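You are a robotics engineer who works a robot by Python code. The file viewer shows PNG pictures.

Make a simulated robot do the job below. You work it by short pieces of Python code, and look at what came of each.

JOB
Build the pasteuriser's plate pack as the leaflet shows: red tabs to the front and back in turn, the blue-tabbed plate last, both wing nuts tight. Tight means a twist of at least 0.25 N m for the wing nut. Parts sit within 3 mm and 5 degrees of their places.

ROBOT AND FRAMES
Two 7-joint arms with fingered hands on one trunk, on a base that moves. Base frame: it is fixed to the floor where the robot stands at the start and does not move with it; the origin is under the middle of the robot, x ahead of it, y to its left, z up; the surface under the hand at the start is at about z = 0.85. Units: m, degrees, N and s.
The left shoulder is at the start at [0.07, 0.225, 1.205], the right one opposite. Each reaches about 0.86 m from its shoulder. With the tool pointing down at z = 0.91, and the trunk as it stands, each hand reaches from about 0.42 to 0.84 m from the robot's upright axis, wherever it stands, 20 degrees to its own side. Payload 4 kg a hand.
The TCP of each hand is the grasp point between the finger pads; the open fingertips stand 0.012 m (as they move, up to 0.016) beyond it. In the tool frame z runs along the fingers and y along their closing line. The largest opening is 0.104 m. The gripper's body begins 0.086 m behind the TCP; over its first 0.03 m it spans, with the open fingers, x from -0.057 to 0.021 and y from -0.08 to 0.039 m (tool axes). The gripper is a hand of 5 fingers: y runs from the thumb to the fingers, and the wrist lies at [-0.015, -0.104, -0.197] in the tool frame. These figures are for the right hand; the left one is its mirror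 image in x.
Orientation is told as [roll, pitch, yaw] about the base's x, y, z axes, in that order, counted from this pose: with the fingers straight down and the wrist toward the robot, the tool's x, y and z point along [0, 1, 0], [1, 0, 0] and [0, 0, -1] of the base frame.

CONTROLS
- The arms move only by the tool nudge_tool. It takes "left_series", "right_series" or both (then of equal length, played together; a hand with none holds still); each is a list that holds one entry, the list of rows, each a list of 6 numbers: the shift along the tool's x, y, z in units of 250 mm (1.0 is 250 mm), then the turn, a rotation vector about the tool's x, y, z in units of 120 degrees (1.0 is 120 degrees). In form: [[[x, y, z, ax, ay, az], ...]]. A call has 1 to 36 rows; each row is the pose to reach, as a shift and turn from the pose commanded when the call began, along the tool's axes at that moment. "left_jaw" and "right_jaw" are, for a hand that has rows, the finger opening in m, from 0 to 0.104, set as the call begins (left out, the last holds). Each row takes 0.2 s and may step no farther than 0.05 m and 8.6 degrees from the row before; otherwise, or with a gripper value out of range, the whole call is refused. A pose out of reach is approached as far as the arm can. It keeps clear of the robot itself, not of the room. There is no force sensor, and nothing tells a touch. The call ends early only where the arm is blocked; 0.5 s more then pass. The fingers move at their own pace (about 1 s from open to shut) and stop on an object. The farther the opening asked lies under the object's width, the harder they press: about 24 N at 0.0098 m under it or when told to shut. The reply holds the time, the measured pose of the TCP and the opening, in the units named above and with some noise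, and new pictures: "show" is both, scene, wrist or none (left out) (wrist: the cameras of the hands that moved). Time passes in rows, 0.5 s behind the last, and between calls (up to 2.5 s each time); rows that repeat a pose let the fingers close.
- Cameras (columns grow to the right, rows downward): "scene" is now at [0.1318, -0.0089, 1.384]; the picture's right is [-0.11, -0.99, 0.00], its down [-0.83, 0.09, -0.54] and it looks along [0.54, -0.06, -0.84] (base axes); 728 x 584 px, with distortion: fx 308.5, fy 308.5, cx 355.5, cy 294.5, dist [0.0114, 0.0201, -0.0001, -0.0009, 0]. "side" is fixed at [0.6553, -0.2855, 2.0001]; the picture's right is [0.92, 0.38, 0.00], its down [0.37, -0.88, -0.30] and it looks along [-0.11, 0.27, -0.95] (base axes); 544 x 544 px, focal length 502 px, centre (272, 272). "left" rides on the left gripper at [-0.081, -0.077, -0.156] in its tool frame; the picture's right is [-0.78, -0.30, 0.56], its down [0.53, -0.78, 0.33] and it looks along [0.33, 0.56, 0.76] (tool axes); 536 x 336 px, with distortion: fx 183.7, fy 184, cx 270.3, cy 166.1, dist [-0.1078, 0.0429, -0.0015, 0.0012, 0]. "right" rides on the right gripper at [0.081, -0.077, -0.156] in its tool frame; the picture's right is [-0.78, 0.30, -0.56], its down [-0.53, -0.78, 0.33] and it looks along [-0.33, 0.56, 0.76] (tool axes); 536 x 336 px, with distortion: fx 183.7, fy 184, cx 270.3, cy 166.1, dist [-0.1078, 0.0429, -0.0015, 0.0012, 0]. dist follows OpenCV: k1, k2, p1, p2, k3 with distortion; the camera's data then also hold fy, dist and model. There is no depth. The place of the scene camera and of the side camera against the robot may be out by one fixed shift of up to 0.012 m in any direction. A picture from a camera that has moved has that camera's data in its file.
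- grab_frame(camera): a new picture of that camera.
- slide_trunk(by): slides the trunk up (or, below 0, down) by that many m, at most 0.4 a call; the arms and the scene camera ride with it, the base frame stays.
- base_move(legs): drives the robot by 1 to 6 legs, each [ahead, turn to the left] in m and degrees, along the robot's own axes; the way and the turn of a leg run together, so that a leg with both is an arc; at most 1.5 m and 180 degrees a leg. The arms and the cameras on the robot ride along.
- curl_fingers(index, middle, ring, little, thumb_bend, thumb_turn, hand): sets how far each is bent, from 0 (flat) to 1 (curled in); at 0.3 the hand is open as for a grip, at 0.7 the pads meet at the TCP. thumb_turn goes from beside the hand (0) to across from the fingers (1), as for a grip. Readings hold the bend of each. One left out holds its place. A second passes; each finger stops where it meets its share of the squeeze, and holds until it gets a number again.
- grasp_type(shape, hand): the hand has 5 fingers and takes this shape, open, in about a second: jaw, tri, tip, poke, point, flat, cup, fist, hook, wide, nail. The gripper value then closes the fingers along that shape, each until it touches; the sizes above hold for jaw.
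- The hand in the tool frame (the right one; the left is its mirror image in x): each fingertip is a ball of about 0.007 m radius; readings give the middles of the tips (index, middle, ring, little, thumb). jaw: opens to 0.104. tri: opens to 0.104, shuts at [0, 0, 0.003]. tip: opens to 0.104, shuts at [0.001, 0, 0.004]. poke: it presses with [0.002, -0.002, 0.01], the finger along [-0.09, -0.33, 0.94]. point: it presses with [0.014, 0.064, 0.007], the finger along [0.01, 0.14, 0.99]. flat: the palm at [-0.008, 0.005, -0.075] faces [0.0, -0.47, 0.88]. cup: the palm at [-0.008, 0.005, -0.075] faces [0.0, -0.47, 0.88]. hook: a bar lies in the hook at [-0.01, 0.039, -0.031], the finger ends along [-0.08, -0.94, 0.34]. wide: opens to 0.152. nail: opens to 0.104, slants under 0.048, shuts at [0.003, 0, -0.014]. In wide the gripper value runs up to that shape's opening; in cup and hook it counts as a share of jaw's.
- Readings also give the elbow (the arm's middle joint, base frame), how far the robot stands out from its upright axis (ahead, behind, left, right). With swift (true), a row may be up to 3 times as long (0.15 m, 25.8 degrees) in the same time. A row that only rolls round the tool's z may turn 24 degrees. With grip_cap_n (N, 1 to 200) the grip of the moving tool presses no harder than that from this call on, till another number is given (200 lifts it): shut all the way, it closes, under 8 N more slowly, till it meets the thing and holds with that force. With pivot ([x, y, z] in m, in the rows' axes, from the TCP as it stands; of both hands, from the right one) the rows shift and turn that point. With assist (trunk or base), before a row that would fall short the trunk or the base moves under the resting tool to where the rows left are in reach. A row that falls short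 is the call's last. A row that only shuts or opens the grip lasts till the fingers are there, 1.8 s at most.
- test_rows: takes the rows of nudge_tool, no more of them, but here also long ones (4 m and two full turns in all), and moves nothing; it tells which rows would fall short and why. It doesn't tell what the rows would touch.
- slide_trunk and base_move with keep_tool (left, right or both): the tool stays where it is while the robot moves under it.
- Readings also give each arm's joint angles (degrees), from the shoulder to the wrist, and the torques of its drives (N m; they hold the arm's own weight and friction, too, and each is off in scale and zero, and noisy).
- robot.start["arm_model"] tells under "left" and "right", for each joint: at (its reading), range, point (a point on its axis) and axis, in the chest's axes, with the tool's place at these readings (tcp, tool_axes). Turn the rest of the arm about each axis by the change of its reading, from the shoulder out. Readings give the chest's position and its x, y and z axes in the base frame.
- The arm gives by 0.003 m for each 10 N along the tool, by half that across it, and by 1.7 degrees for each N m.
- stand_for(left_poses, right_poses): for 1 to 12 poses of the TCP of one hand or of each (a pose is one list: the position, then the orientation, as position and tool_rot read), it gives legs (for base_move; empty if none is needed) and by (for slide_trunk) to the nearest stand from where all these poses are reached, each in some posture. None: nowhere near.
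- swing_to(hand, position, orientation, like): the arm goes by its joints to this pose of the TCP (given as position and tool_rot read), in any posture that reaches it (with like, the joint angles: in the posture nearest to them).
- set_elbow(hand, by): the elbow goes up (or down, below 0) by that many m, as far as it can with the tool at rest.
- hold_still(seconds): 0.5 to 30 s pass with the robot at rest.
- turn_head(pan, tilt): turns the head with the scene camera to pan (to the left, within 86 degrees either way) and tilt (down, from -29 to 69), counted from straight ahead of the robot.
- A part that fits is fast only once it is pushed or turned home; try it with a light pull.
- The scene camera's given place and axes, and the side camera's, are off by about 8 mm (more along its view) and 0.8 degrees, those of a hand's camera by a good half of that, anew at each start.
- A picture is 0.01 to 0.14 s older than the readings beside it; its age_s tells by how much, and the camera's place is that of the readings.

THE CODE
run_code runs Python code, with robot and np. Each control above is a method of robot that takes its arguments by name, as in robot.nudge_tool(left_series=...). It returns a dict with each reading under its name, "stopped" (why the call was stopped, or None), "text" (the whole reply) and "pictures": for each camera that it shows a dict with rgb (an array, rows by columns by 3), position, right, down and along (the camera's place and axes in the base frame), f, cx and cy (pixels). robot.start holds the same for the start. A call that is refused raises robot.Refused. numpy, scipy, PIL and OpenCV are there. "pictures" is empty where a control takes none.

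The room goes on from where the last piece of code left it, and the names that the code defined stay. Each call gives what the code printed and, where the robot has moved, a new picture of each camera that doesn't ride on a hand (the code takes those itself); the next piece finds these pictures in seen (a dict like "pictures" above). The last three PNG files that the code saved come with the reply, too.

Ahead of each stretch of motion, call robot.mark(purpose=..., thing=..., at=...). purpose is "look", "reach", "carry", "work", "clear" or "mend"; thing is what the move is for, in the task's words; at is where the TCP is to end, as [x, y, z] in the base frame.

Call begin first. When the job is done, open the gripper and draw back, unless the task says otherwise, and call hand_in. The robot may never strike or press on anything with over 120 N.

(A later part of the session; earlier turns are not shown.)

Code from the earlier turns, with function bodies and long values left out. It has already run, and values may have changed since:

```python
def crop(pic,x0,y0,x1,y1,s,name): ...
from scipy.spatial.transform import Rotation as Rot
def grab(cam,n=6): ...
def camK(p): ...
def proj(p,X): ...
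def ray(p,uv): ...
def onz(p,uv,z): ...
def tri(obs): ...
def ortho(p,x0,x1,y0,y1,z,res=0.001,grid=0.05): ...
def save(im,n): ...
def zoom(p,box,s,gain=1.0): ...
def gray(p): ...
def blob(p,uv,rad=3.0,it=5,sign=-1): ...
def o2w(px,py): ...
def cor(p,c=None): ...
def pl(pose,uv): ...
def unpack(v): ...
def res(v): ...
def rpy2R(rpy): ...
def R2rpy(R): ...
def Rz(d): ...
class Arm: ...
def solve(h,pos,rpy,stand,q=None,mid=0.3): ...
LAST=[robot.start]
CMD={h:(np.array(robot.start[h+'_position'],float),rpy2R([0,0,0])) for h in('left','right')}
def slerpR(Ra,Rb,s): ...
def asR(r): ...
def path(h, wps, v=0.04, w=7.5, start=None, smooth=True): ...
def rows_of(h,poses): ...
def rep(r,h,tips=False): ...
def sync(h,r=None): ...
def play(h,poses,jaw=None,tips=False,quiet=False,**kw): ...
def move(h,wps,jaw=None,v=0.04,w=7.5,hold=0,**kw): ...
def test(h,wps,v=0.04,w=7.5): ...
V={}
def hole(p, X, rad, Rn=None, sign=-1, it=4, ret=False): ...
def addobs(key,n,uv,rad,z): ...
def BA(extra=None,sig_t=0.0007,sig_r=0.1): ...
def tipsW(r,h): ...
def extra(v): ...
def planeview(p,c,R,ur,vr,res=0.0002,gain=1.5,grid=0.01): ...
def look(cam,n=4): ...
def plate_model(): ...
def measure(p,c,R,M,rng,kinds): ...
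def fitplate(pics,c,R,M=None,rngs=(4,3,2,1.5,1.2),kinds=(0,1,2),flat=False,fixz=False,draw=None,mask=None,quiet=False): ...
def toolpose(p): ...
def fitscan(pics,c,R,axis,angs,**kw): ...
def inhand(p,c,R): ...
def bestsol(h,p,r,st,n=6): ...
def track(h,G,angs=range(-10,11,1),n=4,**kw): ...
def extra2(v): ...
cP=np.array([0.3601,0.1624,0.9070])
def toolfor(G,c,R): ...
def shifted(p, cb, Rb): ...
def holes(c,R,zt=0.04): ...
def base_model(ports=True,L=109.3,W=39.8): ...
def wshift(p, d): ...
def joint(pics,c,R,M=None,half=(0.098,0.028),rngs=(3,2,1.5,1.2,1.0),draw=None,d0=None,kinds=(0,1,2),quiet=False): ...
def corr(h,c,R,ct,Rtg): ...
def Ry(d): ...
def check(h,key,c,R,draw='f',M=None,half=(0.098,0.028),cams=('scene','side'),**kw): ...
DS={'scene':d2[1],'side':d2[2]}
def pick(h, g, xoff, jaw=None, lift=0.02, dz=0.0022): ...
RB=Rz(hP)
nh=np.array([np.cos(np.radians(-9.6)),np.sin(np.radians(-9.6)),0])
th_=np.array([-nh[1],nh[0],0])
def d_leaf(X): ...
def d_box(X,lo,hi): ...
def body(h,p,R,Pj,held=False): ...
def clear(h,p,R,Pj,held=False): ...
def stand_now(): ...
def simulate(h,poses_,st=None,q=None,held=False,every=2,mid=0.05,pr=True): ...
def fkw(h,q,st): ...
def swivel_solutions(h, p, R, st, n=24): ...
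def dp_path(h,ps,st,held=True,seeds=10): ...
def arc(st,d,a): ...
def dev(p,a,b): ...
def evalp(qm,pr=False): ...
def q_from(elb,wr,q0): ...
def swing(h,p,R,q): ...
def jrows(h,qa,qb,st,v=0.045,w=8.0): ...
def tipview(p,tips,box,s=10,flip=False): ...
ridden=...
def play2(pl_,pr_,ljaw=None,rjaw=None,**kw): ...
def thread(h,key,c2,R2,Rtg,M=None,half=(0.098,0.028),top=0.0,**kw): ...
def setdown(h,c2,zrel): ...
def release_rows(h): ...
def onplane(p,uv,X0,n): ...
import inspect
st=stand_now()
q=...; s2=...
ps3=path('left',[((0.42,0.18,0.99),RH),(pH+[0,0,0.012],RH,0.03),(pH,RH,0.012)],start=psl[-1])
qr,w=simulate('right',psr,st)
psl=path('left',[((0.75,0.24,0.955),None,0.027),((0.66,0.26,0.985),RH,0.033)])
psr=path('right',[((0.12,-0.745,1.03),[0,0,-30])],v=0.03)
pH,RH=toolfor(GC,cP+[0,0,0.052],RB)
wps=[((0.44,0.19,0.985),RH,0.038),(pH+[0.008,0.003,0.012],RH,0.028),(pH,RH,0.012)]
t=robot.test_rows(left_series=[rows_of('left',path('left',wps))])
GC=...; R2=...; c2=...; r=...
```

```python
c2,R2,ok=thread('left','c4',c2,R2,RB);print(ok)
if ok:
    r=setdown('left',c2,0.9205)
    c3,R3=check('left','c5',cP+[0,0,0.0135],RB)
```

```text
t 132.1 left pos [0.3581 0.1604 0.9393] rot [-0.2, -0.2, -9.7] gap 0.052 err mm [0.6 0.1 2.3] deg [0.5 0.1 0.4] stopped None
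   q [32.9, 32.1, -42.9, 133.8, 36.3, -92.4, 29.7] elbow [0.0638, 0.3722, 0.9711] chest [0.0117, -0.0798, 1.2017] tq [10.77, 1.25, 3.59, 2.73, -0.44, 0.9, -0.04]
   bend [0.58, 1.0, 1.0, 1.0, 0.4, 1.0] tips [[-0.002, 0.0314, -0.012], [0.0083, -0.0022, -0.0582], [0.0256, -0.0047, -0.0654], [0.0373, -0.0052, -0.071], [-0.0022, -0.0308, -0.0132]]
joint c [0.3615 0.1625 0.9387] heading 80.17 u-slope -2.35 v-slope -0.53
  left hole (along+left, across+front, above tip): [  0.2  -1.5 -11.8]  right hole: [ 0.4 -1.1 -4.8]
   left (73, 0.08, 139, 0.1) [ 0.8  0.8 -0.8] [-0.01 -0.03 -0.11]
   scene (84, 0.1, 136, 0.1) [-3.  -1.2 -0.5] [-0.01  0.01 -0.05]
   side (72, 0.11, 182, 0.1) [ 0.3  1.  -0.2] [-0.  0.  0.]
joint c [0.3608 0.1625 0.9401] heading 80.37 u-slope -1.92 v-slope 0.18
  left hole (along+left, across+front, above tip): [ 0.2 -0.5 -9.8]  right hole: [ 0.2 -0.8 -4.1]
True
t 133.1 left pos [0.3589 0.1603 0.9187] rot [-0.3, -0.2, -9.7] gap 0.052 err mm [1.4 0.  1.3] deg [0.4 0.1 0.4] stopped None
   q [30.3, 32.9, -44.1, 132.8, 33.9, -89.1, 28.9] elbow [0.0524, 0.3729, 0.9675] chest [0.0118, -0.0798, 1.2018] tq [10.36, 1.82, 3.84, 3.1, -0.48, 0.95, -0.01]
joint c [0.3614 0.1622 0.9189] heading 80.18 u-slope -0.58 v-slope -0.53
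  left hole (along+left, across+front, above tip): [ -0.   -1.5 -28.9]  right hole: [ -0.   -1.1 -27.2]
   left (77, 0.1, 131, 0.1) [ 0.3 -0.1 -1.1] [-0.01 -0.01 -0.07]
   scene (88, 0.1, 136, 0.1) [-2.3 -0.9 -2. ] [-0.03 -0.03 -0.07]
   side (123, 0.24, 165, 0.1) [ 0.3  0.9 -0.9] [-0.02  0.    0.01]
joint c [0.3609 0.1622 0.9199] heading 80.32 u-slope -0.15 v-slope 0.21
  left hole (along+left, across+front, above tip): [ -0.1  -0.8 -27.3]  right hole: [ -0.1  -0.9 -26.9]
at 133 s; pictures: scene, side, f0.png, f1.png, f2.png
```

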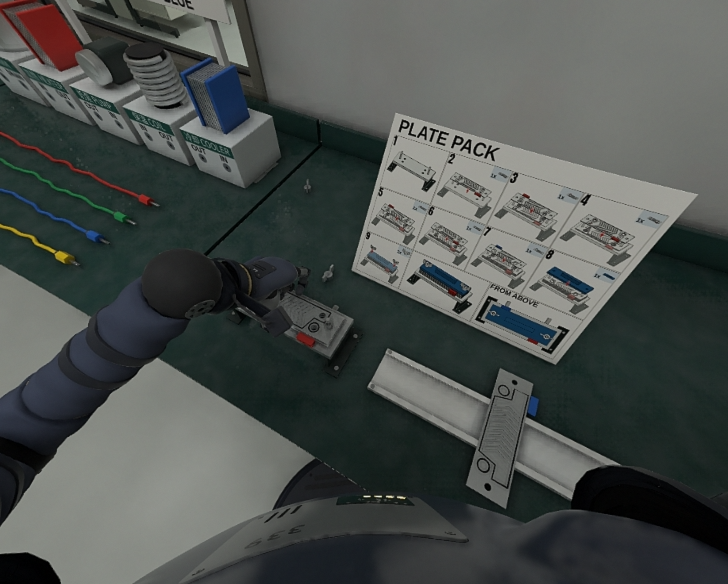

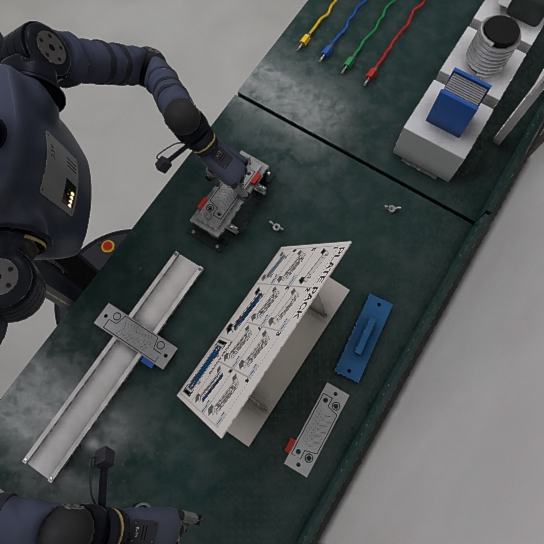

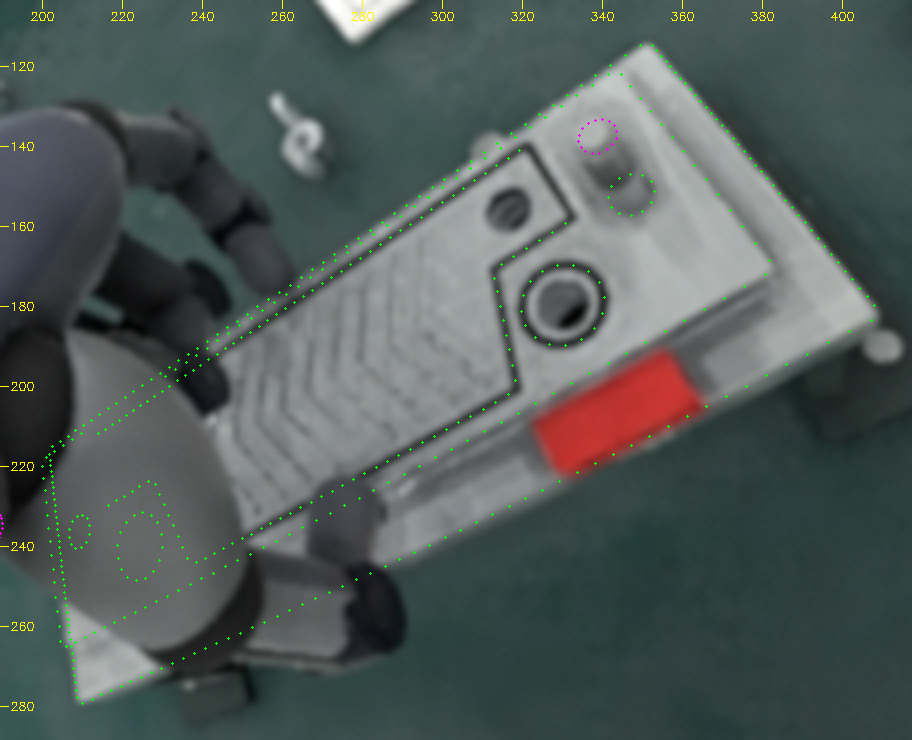

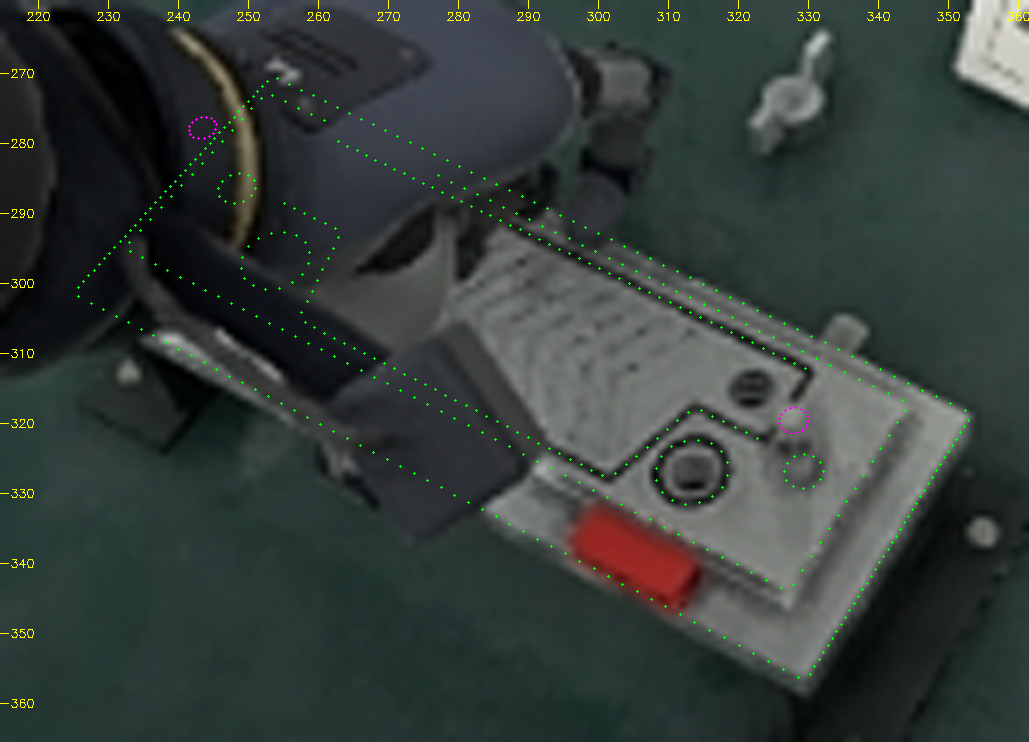

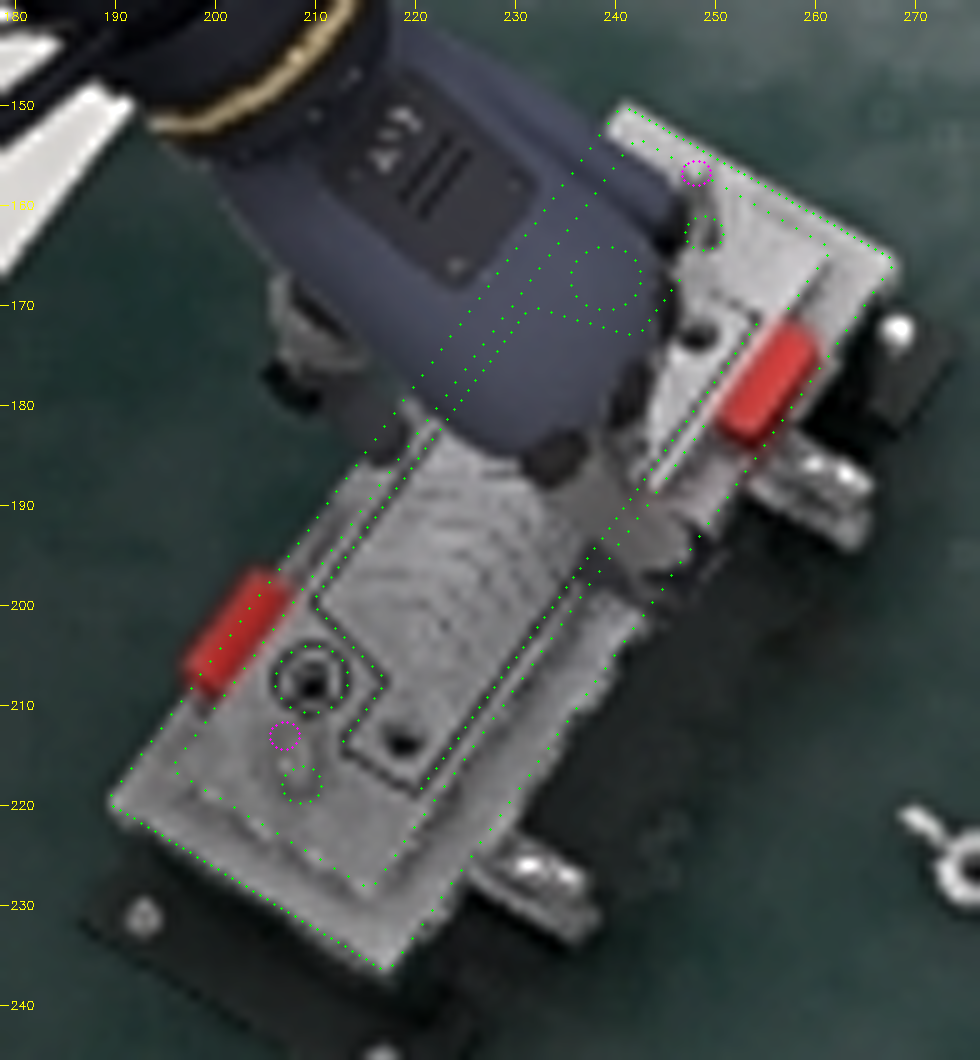

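```python
st=stand_now()
cD=np.array([0.751,-0.2567,0.8492]);RD=Rz(-97.3)
cD,RD=fitplate([V['c5side']],cD,RD,flat=True,fixz=True,draw='d')
print('n,t',cD@nh,cD@th_,th_)
hD=np.degrees(np.arctan2(RD[1,0],RD[0,0]));yD=hD+90
R0=rpy2R([0,0,yD])
def leanR(R0,a): return Rot.from_rotvec(np.radians(a)*R0[:,1]).as_matrix()@R0
for lean in (20,25,30,35):
    Rl=leanR(R0,lean);pD=cD+RD[:,0]*0.085;pD[2]=0.846
    wps=[(pD+RD[:,0]*0.10+[-0.01,0,0.09],Rl),(pD+RD[:,0]*0.02+[0,0,0.035],Rl),(pD,Rl)]
    ps=path('right',wps);q,w=simulate('right',ps,st,pr=False);q,e,Pj,m=solve('right',*ps[-1],st,q,mid=0.02)
    print(lean,'wrist',(pD+Rl@[-0.015,-0.104,-0.197]).round(3),'worst',w,'err %.3f'%e,np.degrees(q).round(),Pj[3].round(2),clear('right',*ps[-1],Pj))
    t=robot.test_rows(right_series=[rows_of('right',ps)]);print(t['text'][:400])
```

```text
fit n [279] med px 0.10 c [ 0.7515 -0.2567  0.8492] heading -97.20 u-slope -0.00 v-slope 0.00
n,t 0.7838186167601807 -0.12776735992561863 [0.16676875 0.98599604 0.        ]
20 wrist [ 0.627 -0.409  1.026] worst 8 err 0.000 [ 47.  79. -70.  81.  72. -26.  50.] [ 0.36 -0.52  1.15] {'leaf': (48, 'fore0.2'), 'wall': (9, 'hand1'), 'cooler': (722, 'hand17')}
every row is in reach
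right fingertips at the last pose, as now bent (base frame): [[0.777, -0.348, 0.85], [0.734, -0.365, 0.886], [0.729, -0.382, 0.888], [0.726, -0.396, 0.891], [0.703, -0.339, 0.851]]
25 wrist [ 0.626 -0.424  1.018] worst 8 err 0.000 [ 46.  79. -71.  79.  84. -21.  42.] [ 0.36 -0.52  1.15] {'leaf': (62, 'fore0.2'), 'wall': (9, 'hand1'), 'cooler': (737, 'hand17')}
every row is in reach
right fingertips at the last pose, as now bent (base frame): [[0.777, -0.348, 0.849], [0.733, -0.368, 0.884], [0.728, -0.386, 0.884], [0.725, -0.399, 0.886], [0.703, -0.339, 0.851]]
30 wrist [ 0.624 -0.439  1.009] worst 8 err 0.000 [ 44.  80. -70.  77. 100. -17.  29.] [ 0.36 -0.52  1.15] {'leaf': (74, 'fore0.2'), 'wall': (9, 'hand1'), 'cooler': (752, 'hand17')}
every row is in reach
right fingertips at the last pose, as now bent (base frame): [[0.777, -0.348, 0.849], [0.733, -0.372, 0.881], [0.728, -0.389, 0.88], [0.725, -0.403, 0.88], [0.703, -0.339, 0.85]]
35 wrist [ 0.622 -0.452  0.999] worst 8 err 0.000 [ 32.  78. -58.  75. 117. -17.  13.] [ 0.35 -0.52  1.14] {'leaf': (84, 'hand17'), 'wall': (9, 'hand1'), 'cooler': (760, 'hand2')}
every row is in reach
right fingertips at the last pose, as now bent (base frame): [[0.777, -0.349, 0.849], [0.732, -0.375, 0.878], [0.727, -0.392, 0.876], [0.725, -0.406, 0.875], [0.703, -0.34, 0.85]]
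at 133 s; pictures: scene, side, d0.png
```

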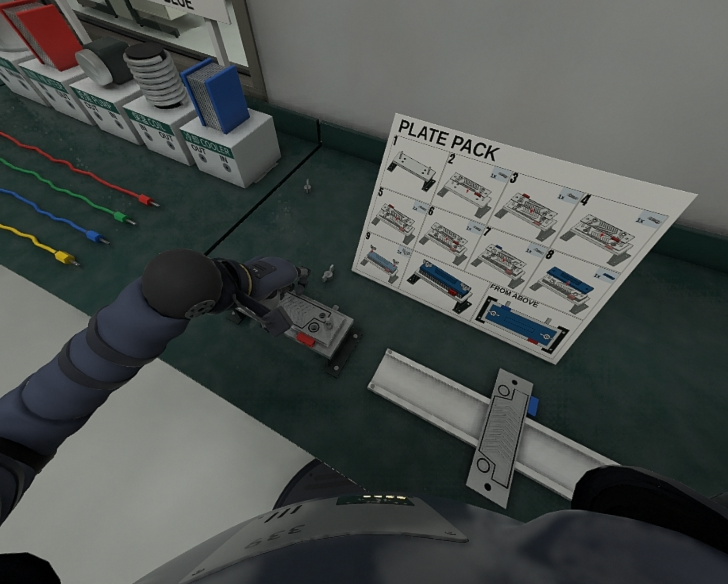

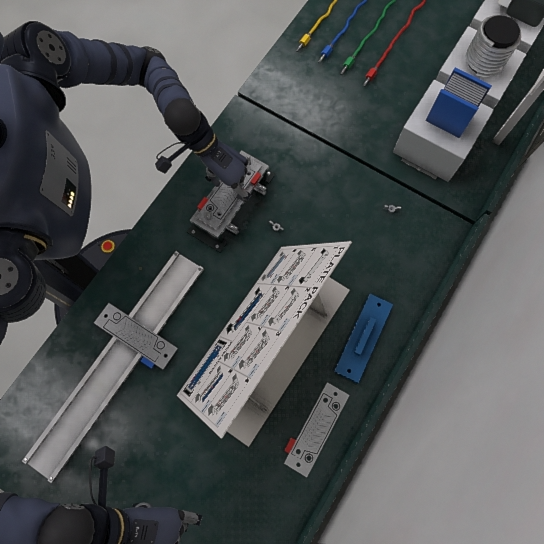

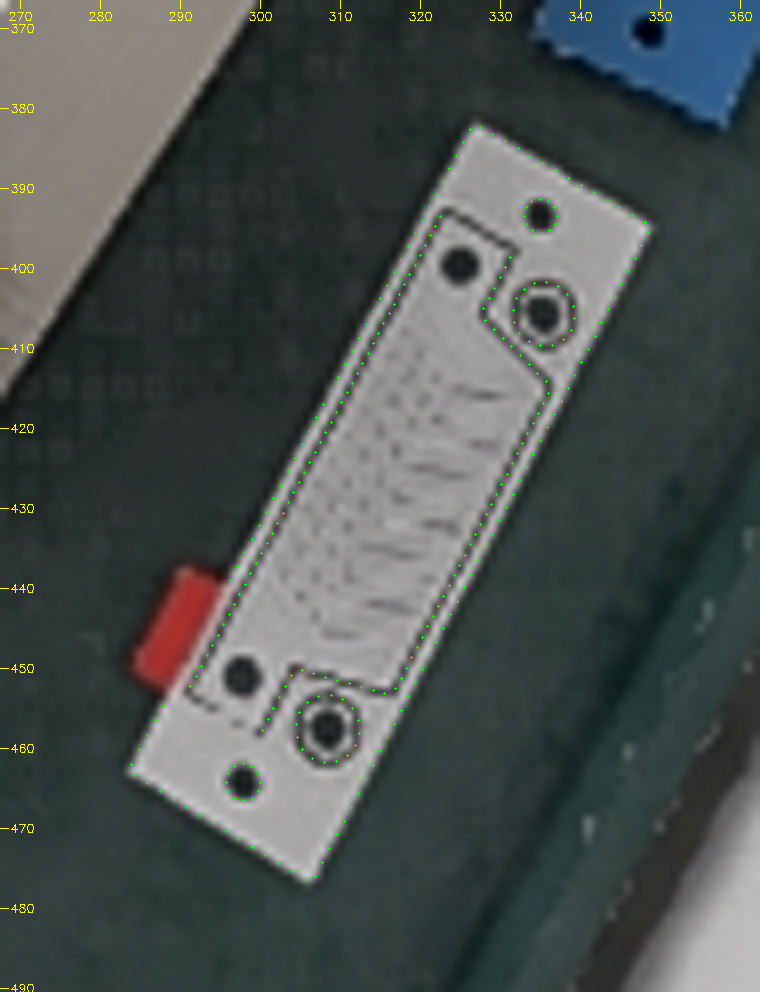

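```python
robot.mark(purpose='clear',thing='fourth red-tabbed plate',at=[0.43,0.50,1.05])
ps=release_rows('left');ps+=path('left',[((0.43,0.50,1.05),[0,0,10])],start=ps[-1],v=0.045)
t=robot.test_rows(left_series=[rows_of('left',ps)]);print(t['text'][:100])
r=play('left',ps,jaw=0.06)
V['s']=look('scene');V['sd']=look('side')
c,R,ds=joint([V['s'],V['sd']],cP+[0,0,0.0115],RB,d0=[DS['scene'],DS['side']],draw='f')
Rl=leanR(R0,22);pD=cD+RD[:,0]*0.085;pD[2]=0.846
robot.mark(purpose='reach',thing='fifth red-tabbed plate',at=[float(x) for x in pD])
r=move('right',[(pD+RD[:,0]*0.10+[-0.03,0,0.09],Rl),(pD+RD[:,0]*0.045+[-0.008,0,0.05],Rl,0.035)],tips=True)
q=np.radians(r['right_joint angles']);q,e,Pj,m=solve('right',*CMD['right'],st,q,mid=0);print(Pj[3],clear('right',*CMD['right'],Pj))
q,e,Pj,m=solve('right',pD,Rl,st,q,mid=0);print(Pj[3],clear('right',pD,Rl,Pj))
V['d1']=look('right');c,R=fitplate([V['d1']],cD,RD,flat=True,fixz=True,draw='d')
```

```text
every row is in reach
left fingertips at the last pose, as now bent (base frame): [[0.461, 0.5, 1.06
t 136.8 left pos [0.4295 0.4999 1.0537] rot [0.4, 0.0, 3.1] gap 0.0596 err mm [-0.5 -0.1  3.7] deg [ 0.4  0.  -6.9] stopped None
   q [55.4, 45.5, -23.0, 85.6, 61.1, -87.8, -5.7] elbow [0.0717, 0.448, 1.0845] chest [0.0121, -0.0796, 1.202] tq [14.78, 4.84, 4.4, 2.36, 0.07, 0.86, -0.04]
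   scene (161, 0.1, 235, 0.1) [-2.3 -0.9 -2.1] [-0.08 -0.06 -0.02]
   side (152, 0.19, 246, 0.1) [ 0.1  0.8 -1.2] [-0.03  0.   -0.01]
joint c [0.3606 0.1627 0.9181] heading 80.10 u-slope -0.13 v-slope 0.24
  left hole (along+left, across+front, above tip): [  0.4  -0.7 -29.1]  right hole: [  0.4  -0.1 -28.7]
t 138.9 right pos [ 0.727  -0.3858  0.8951] rot [21.9, 0.4, -7.5] gap 0.06 err mm [-0.2 -0.1 -0.9] deg [ 0.3  3.1 -7. ] stopped None
   q [70.3, 87.5, -92.8, 83.2, 90.3, -25.7, 36.2] elbow [0.3385, -0.5398, 1.1892] chest [0.012, -0.0795, 1.202] tq [7.3, 3.04, 10.05, 1.56, 0.08, 1.41, -0.23]
   bend [0.5, 0.93, 0.95, 0.96, 0.38, 1.0] tips [[-0.0003, 0.0369, -0.0052], [-0.0085, -0.0034, -0.0467], [-0.0253, -0.0071, -0.0547], [-0.0371, -0.0081, -0.0616], [-0.0003, -0.0386, -0.0059]]
[ 0.33619333 -0.54002395  1.18993832] {'leaf': (52, 'hand17'), 'wall': (15, 'hand1'), 'cooler': (779, 'hand17')}
[ 0.37108363 -0.51487182  1.16951483] {'leaf': (53, 'fore0.2'), 'wall': (9, 'hand1'), 'cooler': (728, 'hand17')}
fit n [274] med px 0.21 c [ 0.7494 -0.2554  0.8492] heading -97.10 u-slope -0.00 v-slope 0.00
at 139 s; pictures: scene, side, f0.png, f1.png, d0.png
```

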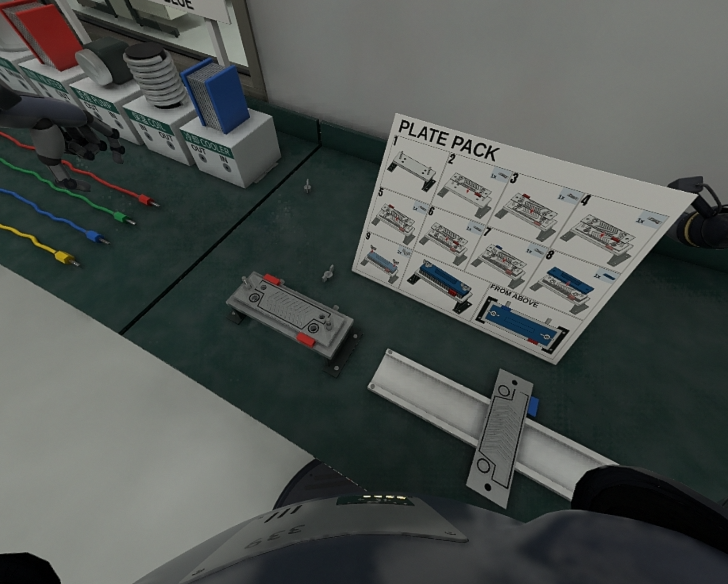

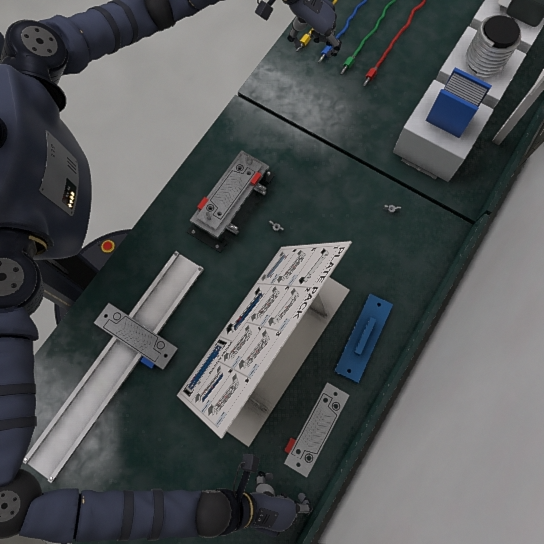

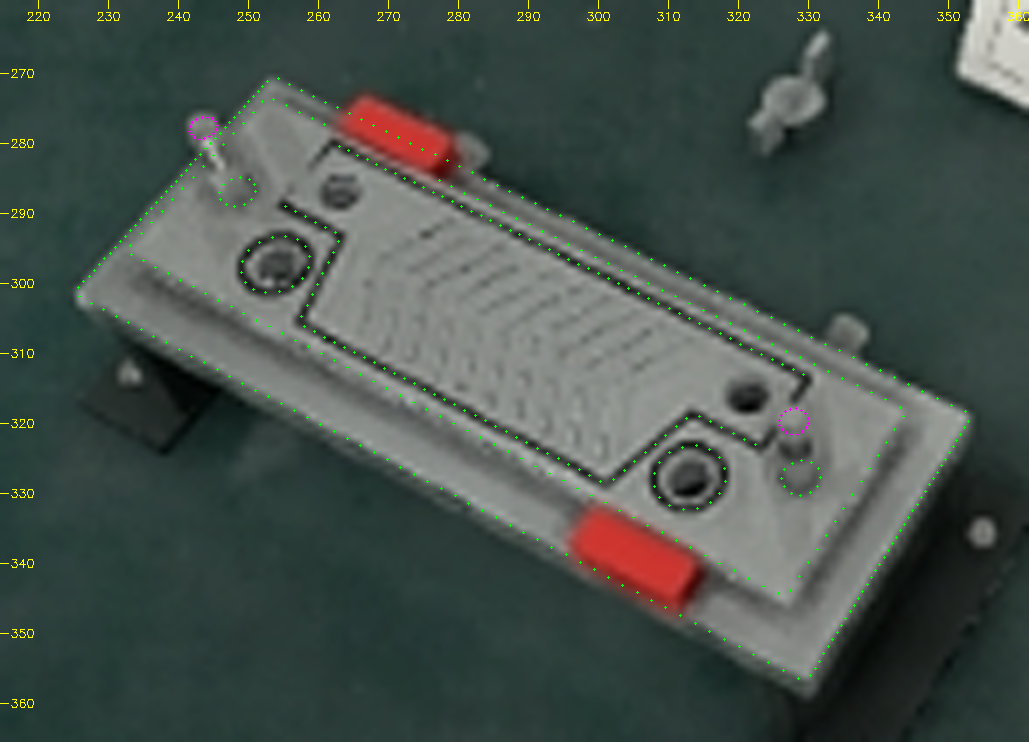

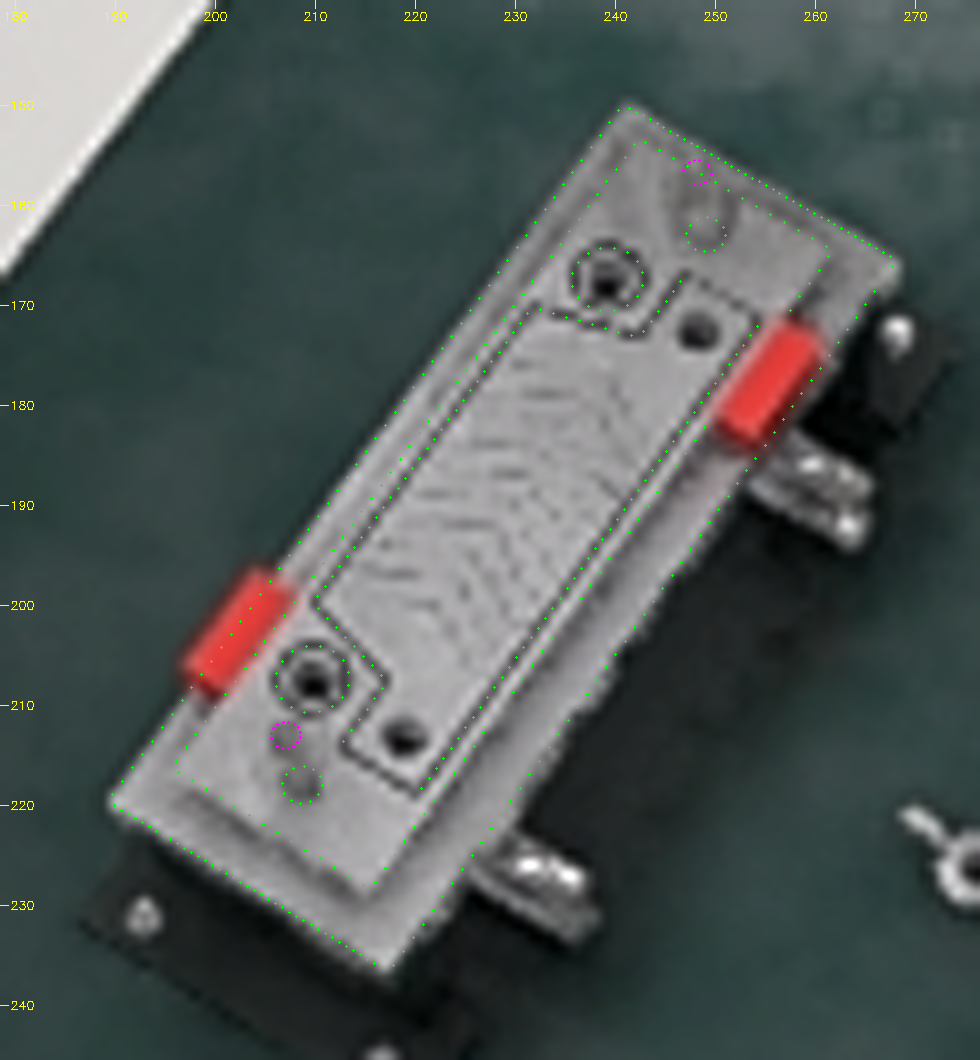

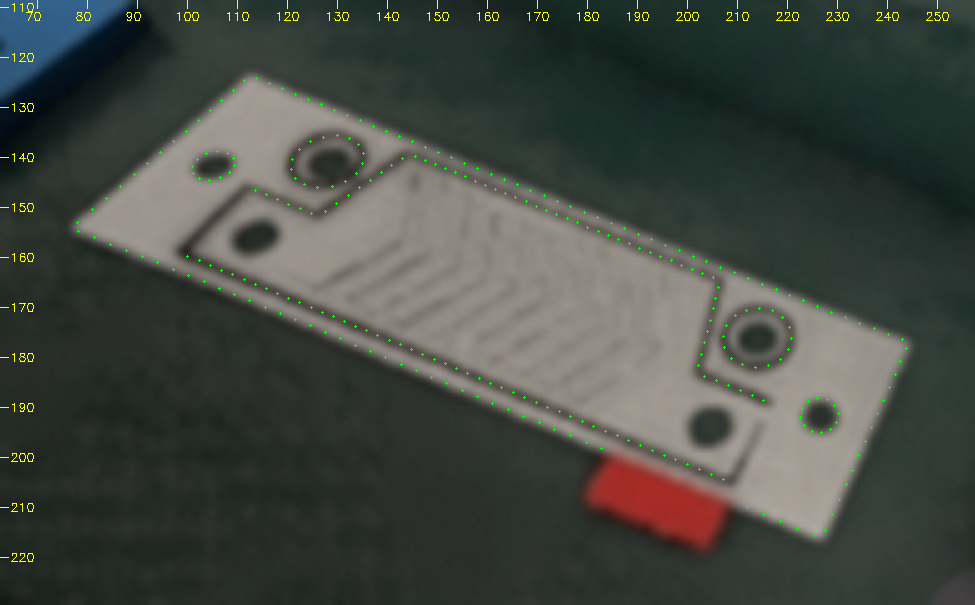

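```python
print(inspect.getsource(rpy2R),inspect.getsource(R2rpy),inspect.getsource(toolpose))
RD0=R0.copy()
R0=np.array([[0,1,0],[1,0,0],[0,0,-1.]])
rep(LAST[0],'right');rep(LAST[0],'left')
print(R2rpy(RD0),R2rpy(Rl))
q=np.radians(LAST[0]['right_joint angles']);q,e,Pj,m=solve('right',pD,Rl,st,q,mid=0);print(Pj[3],clear('right',pD,Rl,Pj))
c,R=fitplate([V['d1']],cD,RD,flat=True)
g=inhand(V['d1'],c+R[:,0]*0.085,R)[0];print(g*1000, CMD['right'][0]+CMD['right'][1]@g, pD)
```

```text
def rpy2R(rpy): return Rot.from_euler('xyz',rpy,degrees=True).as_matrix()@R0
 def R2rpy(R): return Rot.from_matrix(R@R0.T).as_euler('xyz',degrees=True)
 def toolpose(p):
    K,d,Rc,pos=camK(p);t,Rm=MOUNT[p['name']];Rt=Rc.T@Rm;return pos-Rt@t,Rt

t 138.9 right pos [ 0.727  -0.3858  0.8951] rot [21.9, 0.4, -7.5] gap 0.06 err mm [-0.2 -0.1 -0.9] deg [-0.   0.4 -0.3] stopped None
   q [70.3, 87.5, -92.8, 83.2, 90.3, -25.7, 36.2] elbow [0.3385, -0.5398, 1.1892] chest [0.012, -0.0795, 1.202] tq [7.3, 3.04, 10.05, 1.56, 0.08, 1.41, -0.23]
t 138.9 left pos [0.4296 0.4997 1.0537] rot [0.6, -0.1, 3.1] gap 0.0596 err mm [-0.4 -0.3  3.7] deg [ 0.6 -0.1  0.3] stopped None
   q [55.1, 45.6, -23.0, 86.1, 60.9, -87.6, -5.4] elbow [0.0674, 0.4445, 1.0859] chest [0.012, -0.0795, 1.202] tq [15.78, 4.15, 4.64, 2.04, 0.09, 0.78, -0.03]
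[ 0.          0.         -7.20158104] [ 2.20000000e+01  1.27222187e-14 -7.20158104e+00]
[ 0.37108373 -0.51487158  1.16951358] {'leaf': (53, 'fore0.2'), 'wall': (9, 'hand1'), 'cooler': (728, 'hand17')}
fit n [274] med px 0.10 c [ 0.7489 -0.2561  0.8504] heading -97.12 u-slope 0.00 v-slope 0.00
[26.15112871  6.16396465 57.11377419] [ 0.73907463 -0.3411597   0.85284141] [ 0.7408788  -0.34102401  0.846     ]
at 139 s; pictures: none, as the robot has not moved
```

```python
u=RD[:,0];pD=np.array([0.7398,-0.3420,0.8475])
r=move('right',[(pD+u*0.008+[0,0,0.02],None,0.025),(pD+[0,0,0.008],None,0.014),(pD,None,0.004)],tips=True)
r=move('right',[(pD-[0,0,0.0035],None,0.002)],jaw=0.0,hold=3,tips=True,grip_cap_n=200)
V['d2']=look('right');c,R=fitplate([V['d2']],cD,RD,draw='d');print(inhand(V['d2'],c,R)[0]*1000)
```

```text
t 140.5 right pos [ 0.7399 -0.3424  0.8535] rot [22.1, 0.0, -7.4] gap 0.0591 err mm [ 0.1 -0.4  6. ] deg [ 0.1 -0.  -0.2] stopped None
   q [66.8, 80.1, -94.2, 80.6, 78.8, -21.0, 49.6] elbow [0.3696, -0.5185, 1.173] chest [0.0102, -0.0805, 1.2039] tq [3.83, 0.18, 3.89, 2.45, 0.09, -0.03, -0.53]
   bend [0.51, 0.93, 0.95, 0.96, 0.38, 1.0] tips [[-0.0003, 0.0369, -0.0052], [-0.0085, -0.0034, -0.0467], [-0.0253, -0.0071, -0.0547], [-0.0371, -0.0081, -0.0616], [0.0012, -0.0383, -0.0056]]
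t 141.6 right pos [ 0.7394 -0.3426  0.8466] rot [22.1, 0.2, -7.4] gap 0.0494 err mm [-0.4 -0.6  2.6] deg [ 0.1  0.2 -0.2] stopped None
   q [66.1, 79.6, -94.5, 80.2, 78.1, -20.3, 50.4] elbow [0.3725, -0.5194, 1.1697] chest [0.0114, -0.0797, 1.2046] tq [7.23, 2.16, 7.91, 1.28, 0.11, 0.48, -0.34]
   bend [0.59, 0.95, 0.97, 0.98, 0.38, 1.0] tips [[0.0001, 0.0325, -0.0127], [-0.0083, -0.0039, -0.0498], [-0.0249, -0.0064, -0.0578], [-0.0369, -0.0079, -0.0639], [0.0011, -0.0315, -0.0135]]
fit n [272] med px 0.10 c [ 0.75   -0.2571  0.8501] heading -97.27 u-slope 0.30 v-slope 0.32
[81.21993203  0.18944943 26.49476122]
at 142 s; pictures: scene, side, d0.png
```

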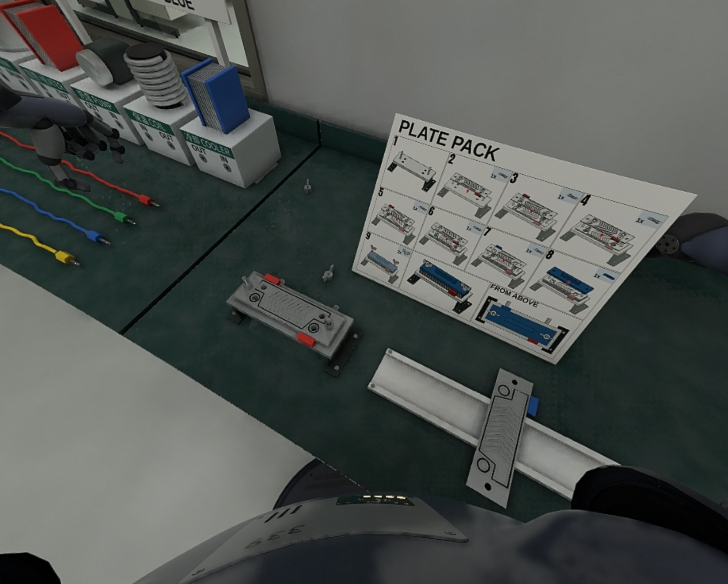

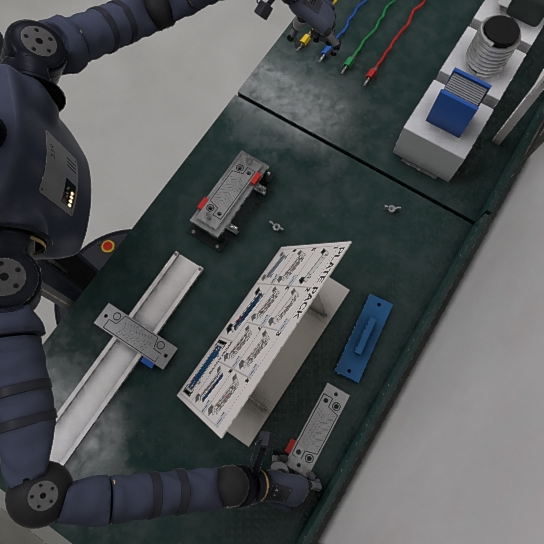

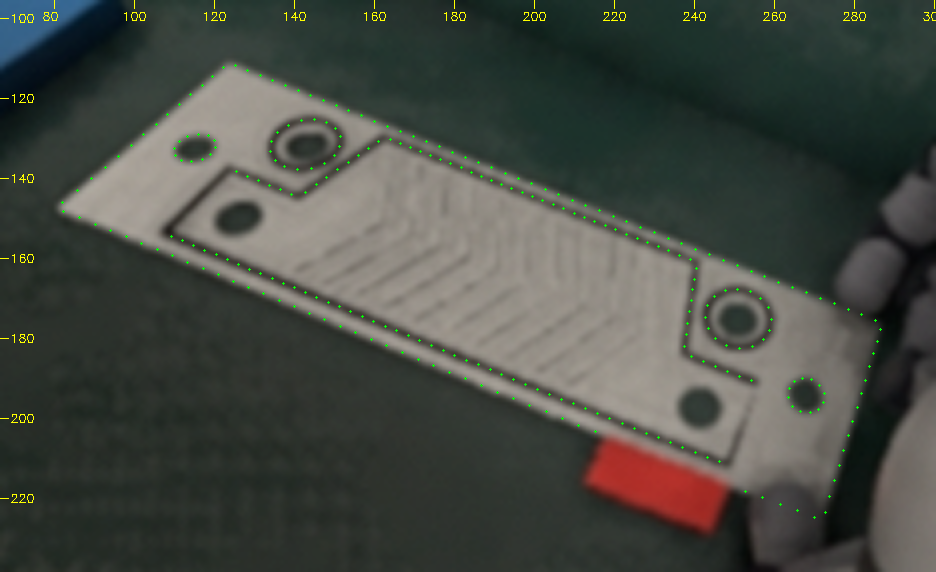

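```python
pE=pD-th_*0.18-nh*0.008;pE[2]=0.8495
robot.mark(purpose='carry',thing='fifth red-tabbed plate',at=[float(x) for x in pE])
p_=pD-th_*0.006;p_[2]=0.8495
wps=[(p_,None,0.006),(p_-th_*0.012,None,0.012),(pE+th_*0.012,None,0.022),(pE,None,0.012)]
t=robot.test_rows(right_series=[rows_of('right',path('right',wps))]);print(t['text'][:100])
r=move('right',wps,tips=True)
V['d3']=look('right');c,R=fitscan([V['d3']],cD+pE-pD-[0,0,0.001],RD,np.array([0,0,1.]),np.arange(-8,8.1,1),draw='d');print(inhand(V['d3'],c,R)[0]*1000,c@nh,c@th_)
```

```text
every row is in reach
right fingertips at the last pose, as now bent (base frame): [[0.733, -0.526, 
t 145.0 right pos [ 0.7    -0.5179  0.8491] rot [21.9, 0.4, -7.4] gap 0.0517 err mm [-1.9  0.2 -0.4] deg [-0.   0.4 -0.2] stopped None
   q [53.4, 89.3, -90.0, 63.8, 150.8, -24.4, -25.6] elbow [0.326, -0.5454, 1.1899] chest [0.0128, -0.0807, 1.2037] tq [5.21, 7.31, 8.36, -0.1, 0.33, 0.74, -0.31]
   bend [0.59, 1.0, 1.0, 1.0, 0.39, 1.0] tips [[0.0001, 0.0325, -0.0127], [-0.0088, -0.0016, -0.0581], [-0.0248, -0.0037, -0.0649], [-0.0363, -0.0059, -0.0702], [0.0018, -0.0319, -0.0114]]
fit n [271] med px 0.10 c [ 0.7141 -0.433   0.8504] heading -98.82 u-slope 1.02 v-slope 0.19
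[80.75540273  2.4018769  28.36615108] 0.7762804437465566 -0.3078101615758781
at 145 s; pictures: scene, side, d0.png
```

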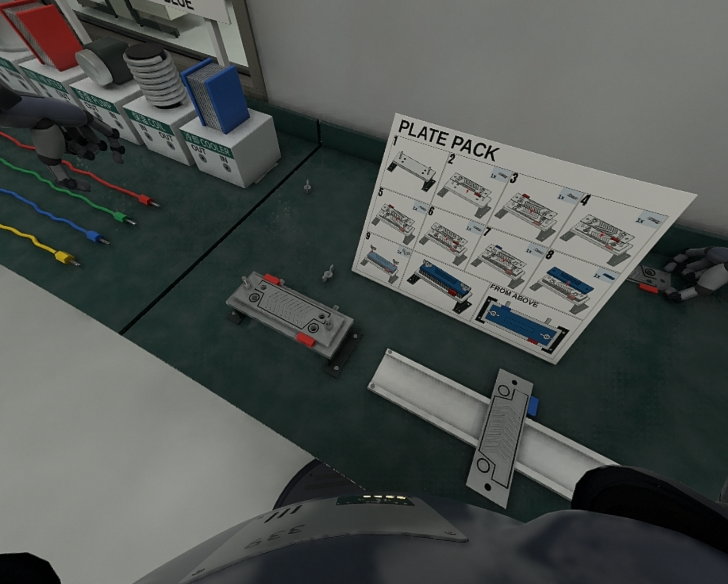

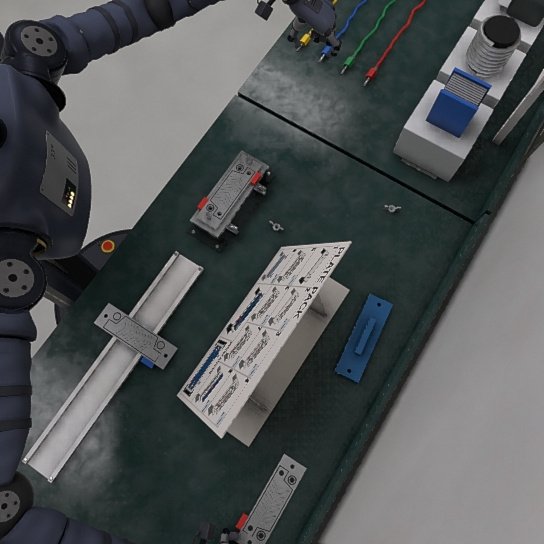

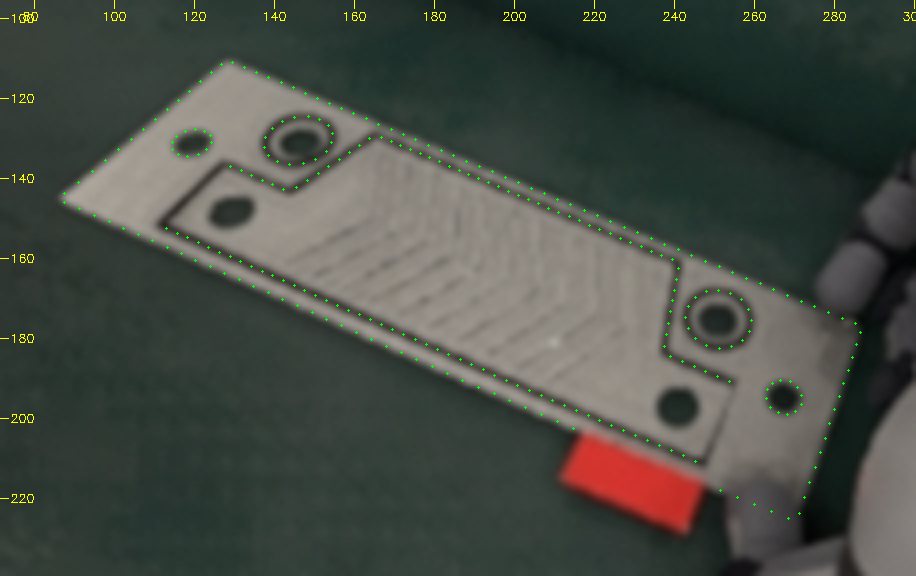

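```python
cD2=np.array([c[0]+0.0007,c[1],0.8492]);hD=np.degrees(np.arctan2(R[1,0],R[0,0]));RD2=Rz(hD);Rt=rpy2R([0,0,hD+90])
pG=cD2+Rt[:,0]*0.002;pG[2]=0.846
robot.mark(purpose='reach',thing='fifth red-tabbed plate',at=[float(x) for x in pG])
p0,Ra=CMD['right']
ps=[(p0,Ra),(p0+[0,0,0.004],Ra),(p0+[0,0,0.014],Ra)]
ps+=path('right',[(p0+(pG-p0)*0.25+[0,0,0.024],slerpR(Ra,Rt,0.25)),(pG+[0,0,0.022],Rt)],start=ps[-1],v=0.025,w=6)
q,w=simulate('right',ps,stand_now(),mid=0.01,every=3)
t=robot.test_rows(right_series=[rows_of('right',ps)]);print(t['text'][:100])
if 'every row' in t['text'] and w>8:
    r=play('right',ps,jaw=0.06,tips=True)
    V['d4']=look('right');c,R=fitplate([V['d4']],cD2,RD2,flat=True,draw='d');g=inhand(V['d4'],c,R);print(g[0]*1000,g[1][:,0])
```

```text
0 [ 0.702 -0.518  0.85 ] [22.  0. -7.] err 0.000 marg 11(j5) elb [ 0.33 -0.55  1.19] {'leaf': (147, 'hand17'), 'wall': (18, 'hand1'), 'cooler': (900, 'upper')}
3 [ 0.705 -0.496  0.873] [17.  0. -8.] err 0.000 marg 48(j5) elb [ 0.32 -0.55  1.2 ] {'leaf': (109, 'hand17'), 'wall': (19, 'hand1'), 'cooler': (871, 'hand17')}
6 [ 0.715 -0.431  0.868] [ 0.  0. -9.] err 0.000 marg 57(j4) elb [ 0.34 -0.54  1.18] {'leaf': (50, 'hand16'), 'wall': (20, 'hand1'), 'cooler': (755, 'hand17')}
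every row is in reach
right fingertips at the last pose, as now bent (base frame): [[0.747, -0.435, 
t 147.6 right pos [ 0.7165 -0.4312  0.8671] rot [-0.5, 0.4, -9.1] gap 0.06 err mm [ 1.4 -0.2 -0.9] deg [-0.4  0.5 -0.3] stopped None
   q [56.9, 85.6, -79.0, 86.6, 57.0, -41.3, 54.1] elbow [0.3435, -0.5331, 1.1841] chest [0.0127, -0.081, 1.2037] tq [7.39, 5.56, 10.4, 1.7, -0.11, 0.96, -0.2]
   bend [0.51, 0.93, 0.95, 0.96, 0.38, 1.0] tips [[0.0001, 0.037, -0.0048], [-0.0093, -0.004, -0.0473], [-0.0253, -0.007, -0.0547], [-0.0358, -0.0078, -0.0621], [0.0004, -0.0383, -0.0056]]
fit n [173] med px 0.10 c [ 0.7133 -0.4317  0.8517] heading -97.93 u-slope -0.00 v-slope 0.00
[-2.54778191 -1.04671106 14.82327343] [-0.99977813  0.01914236  0.00878948]
at 148 s; pictures: scene, side, d0.png
```

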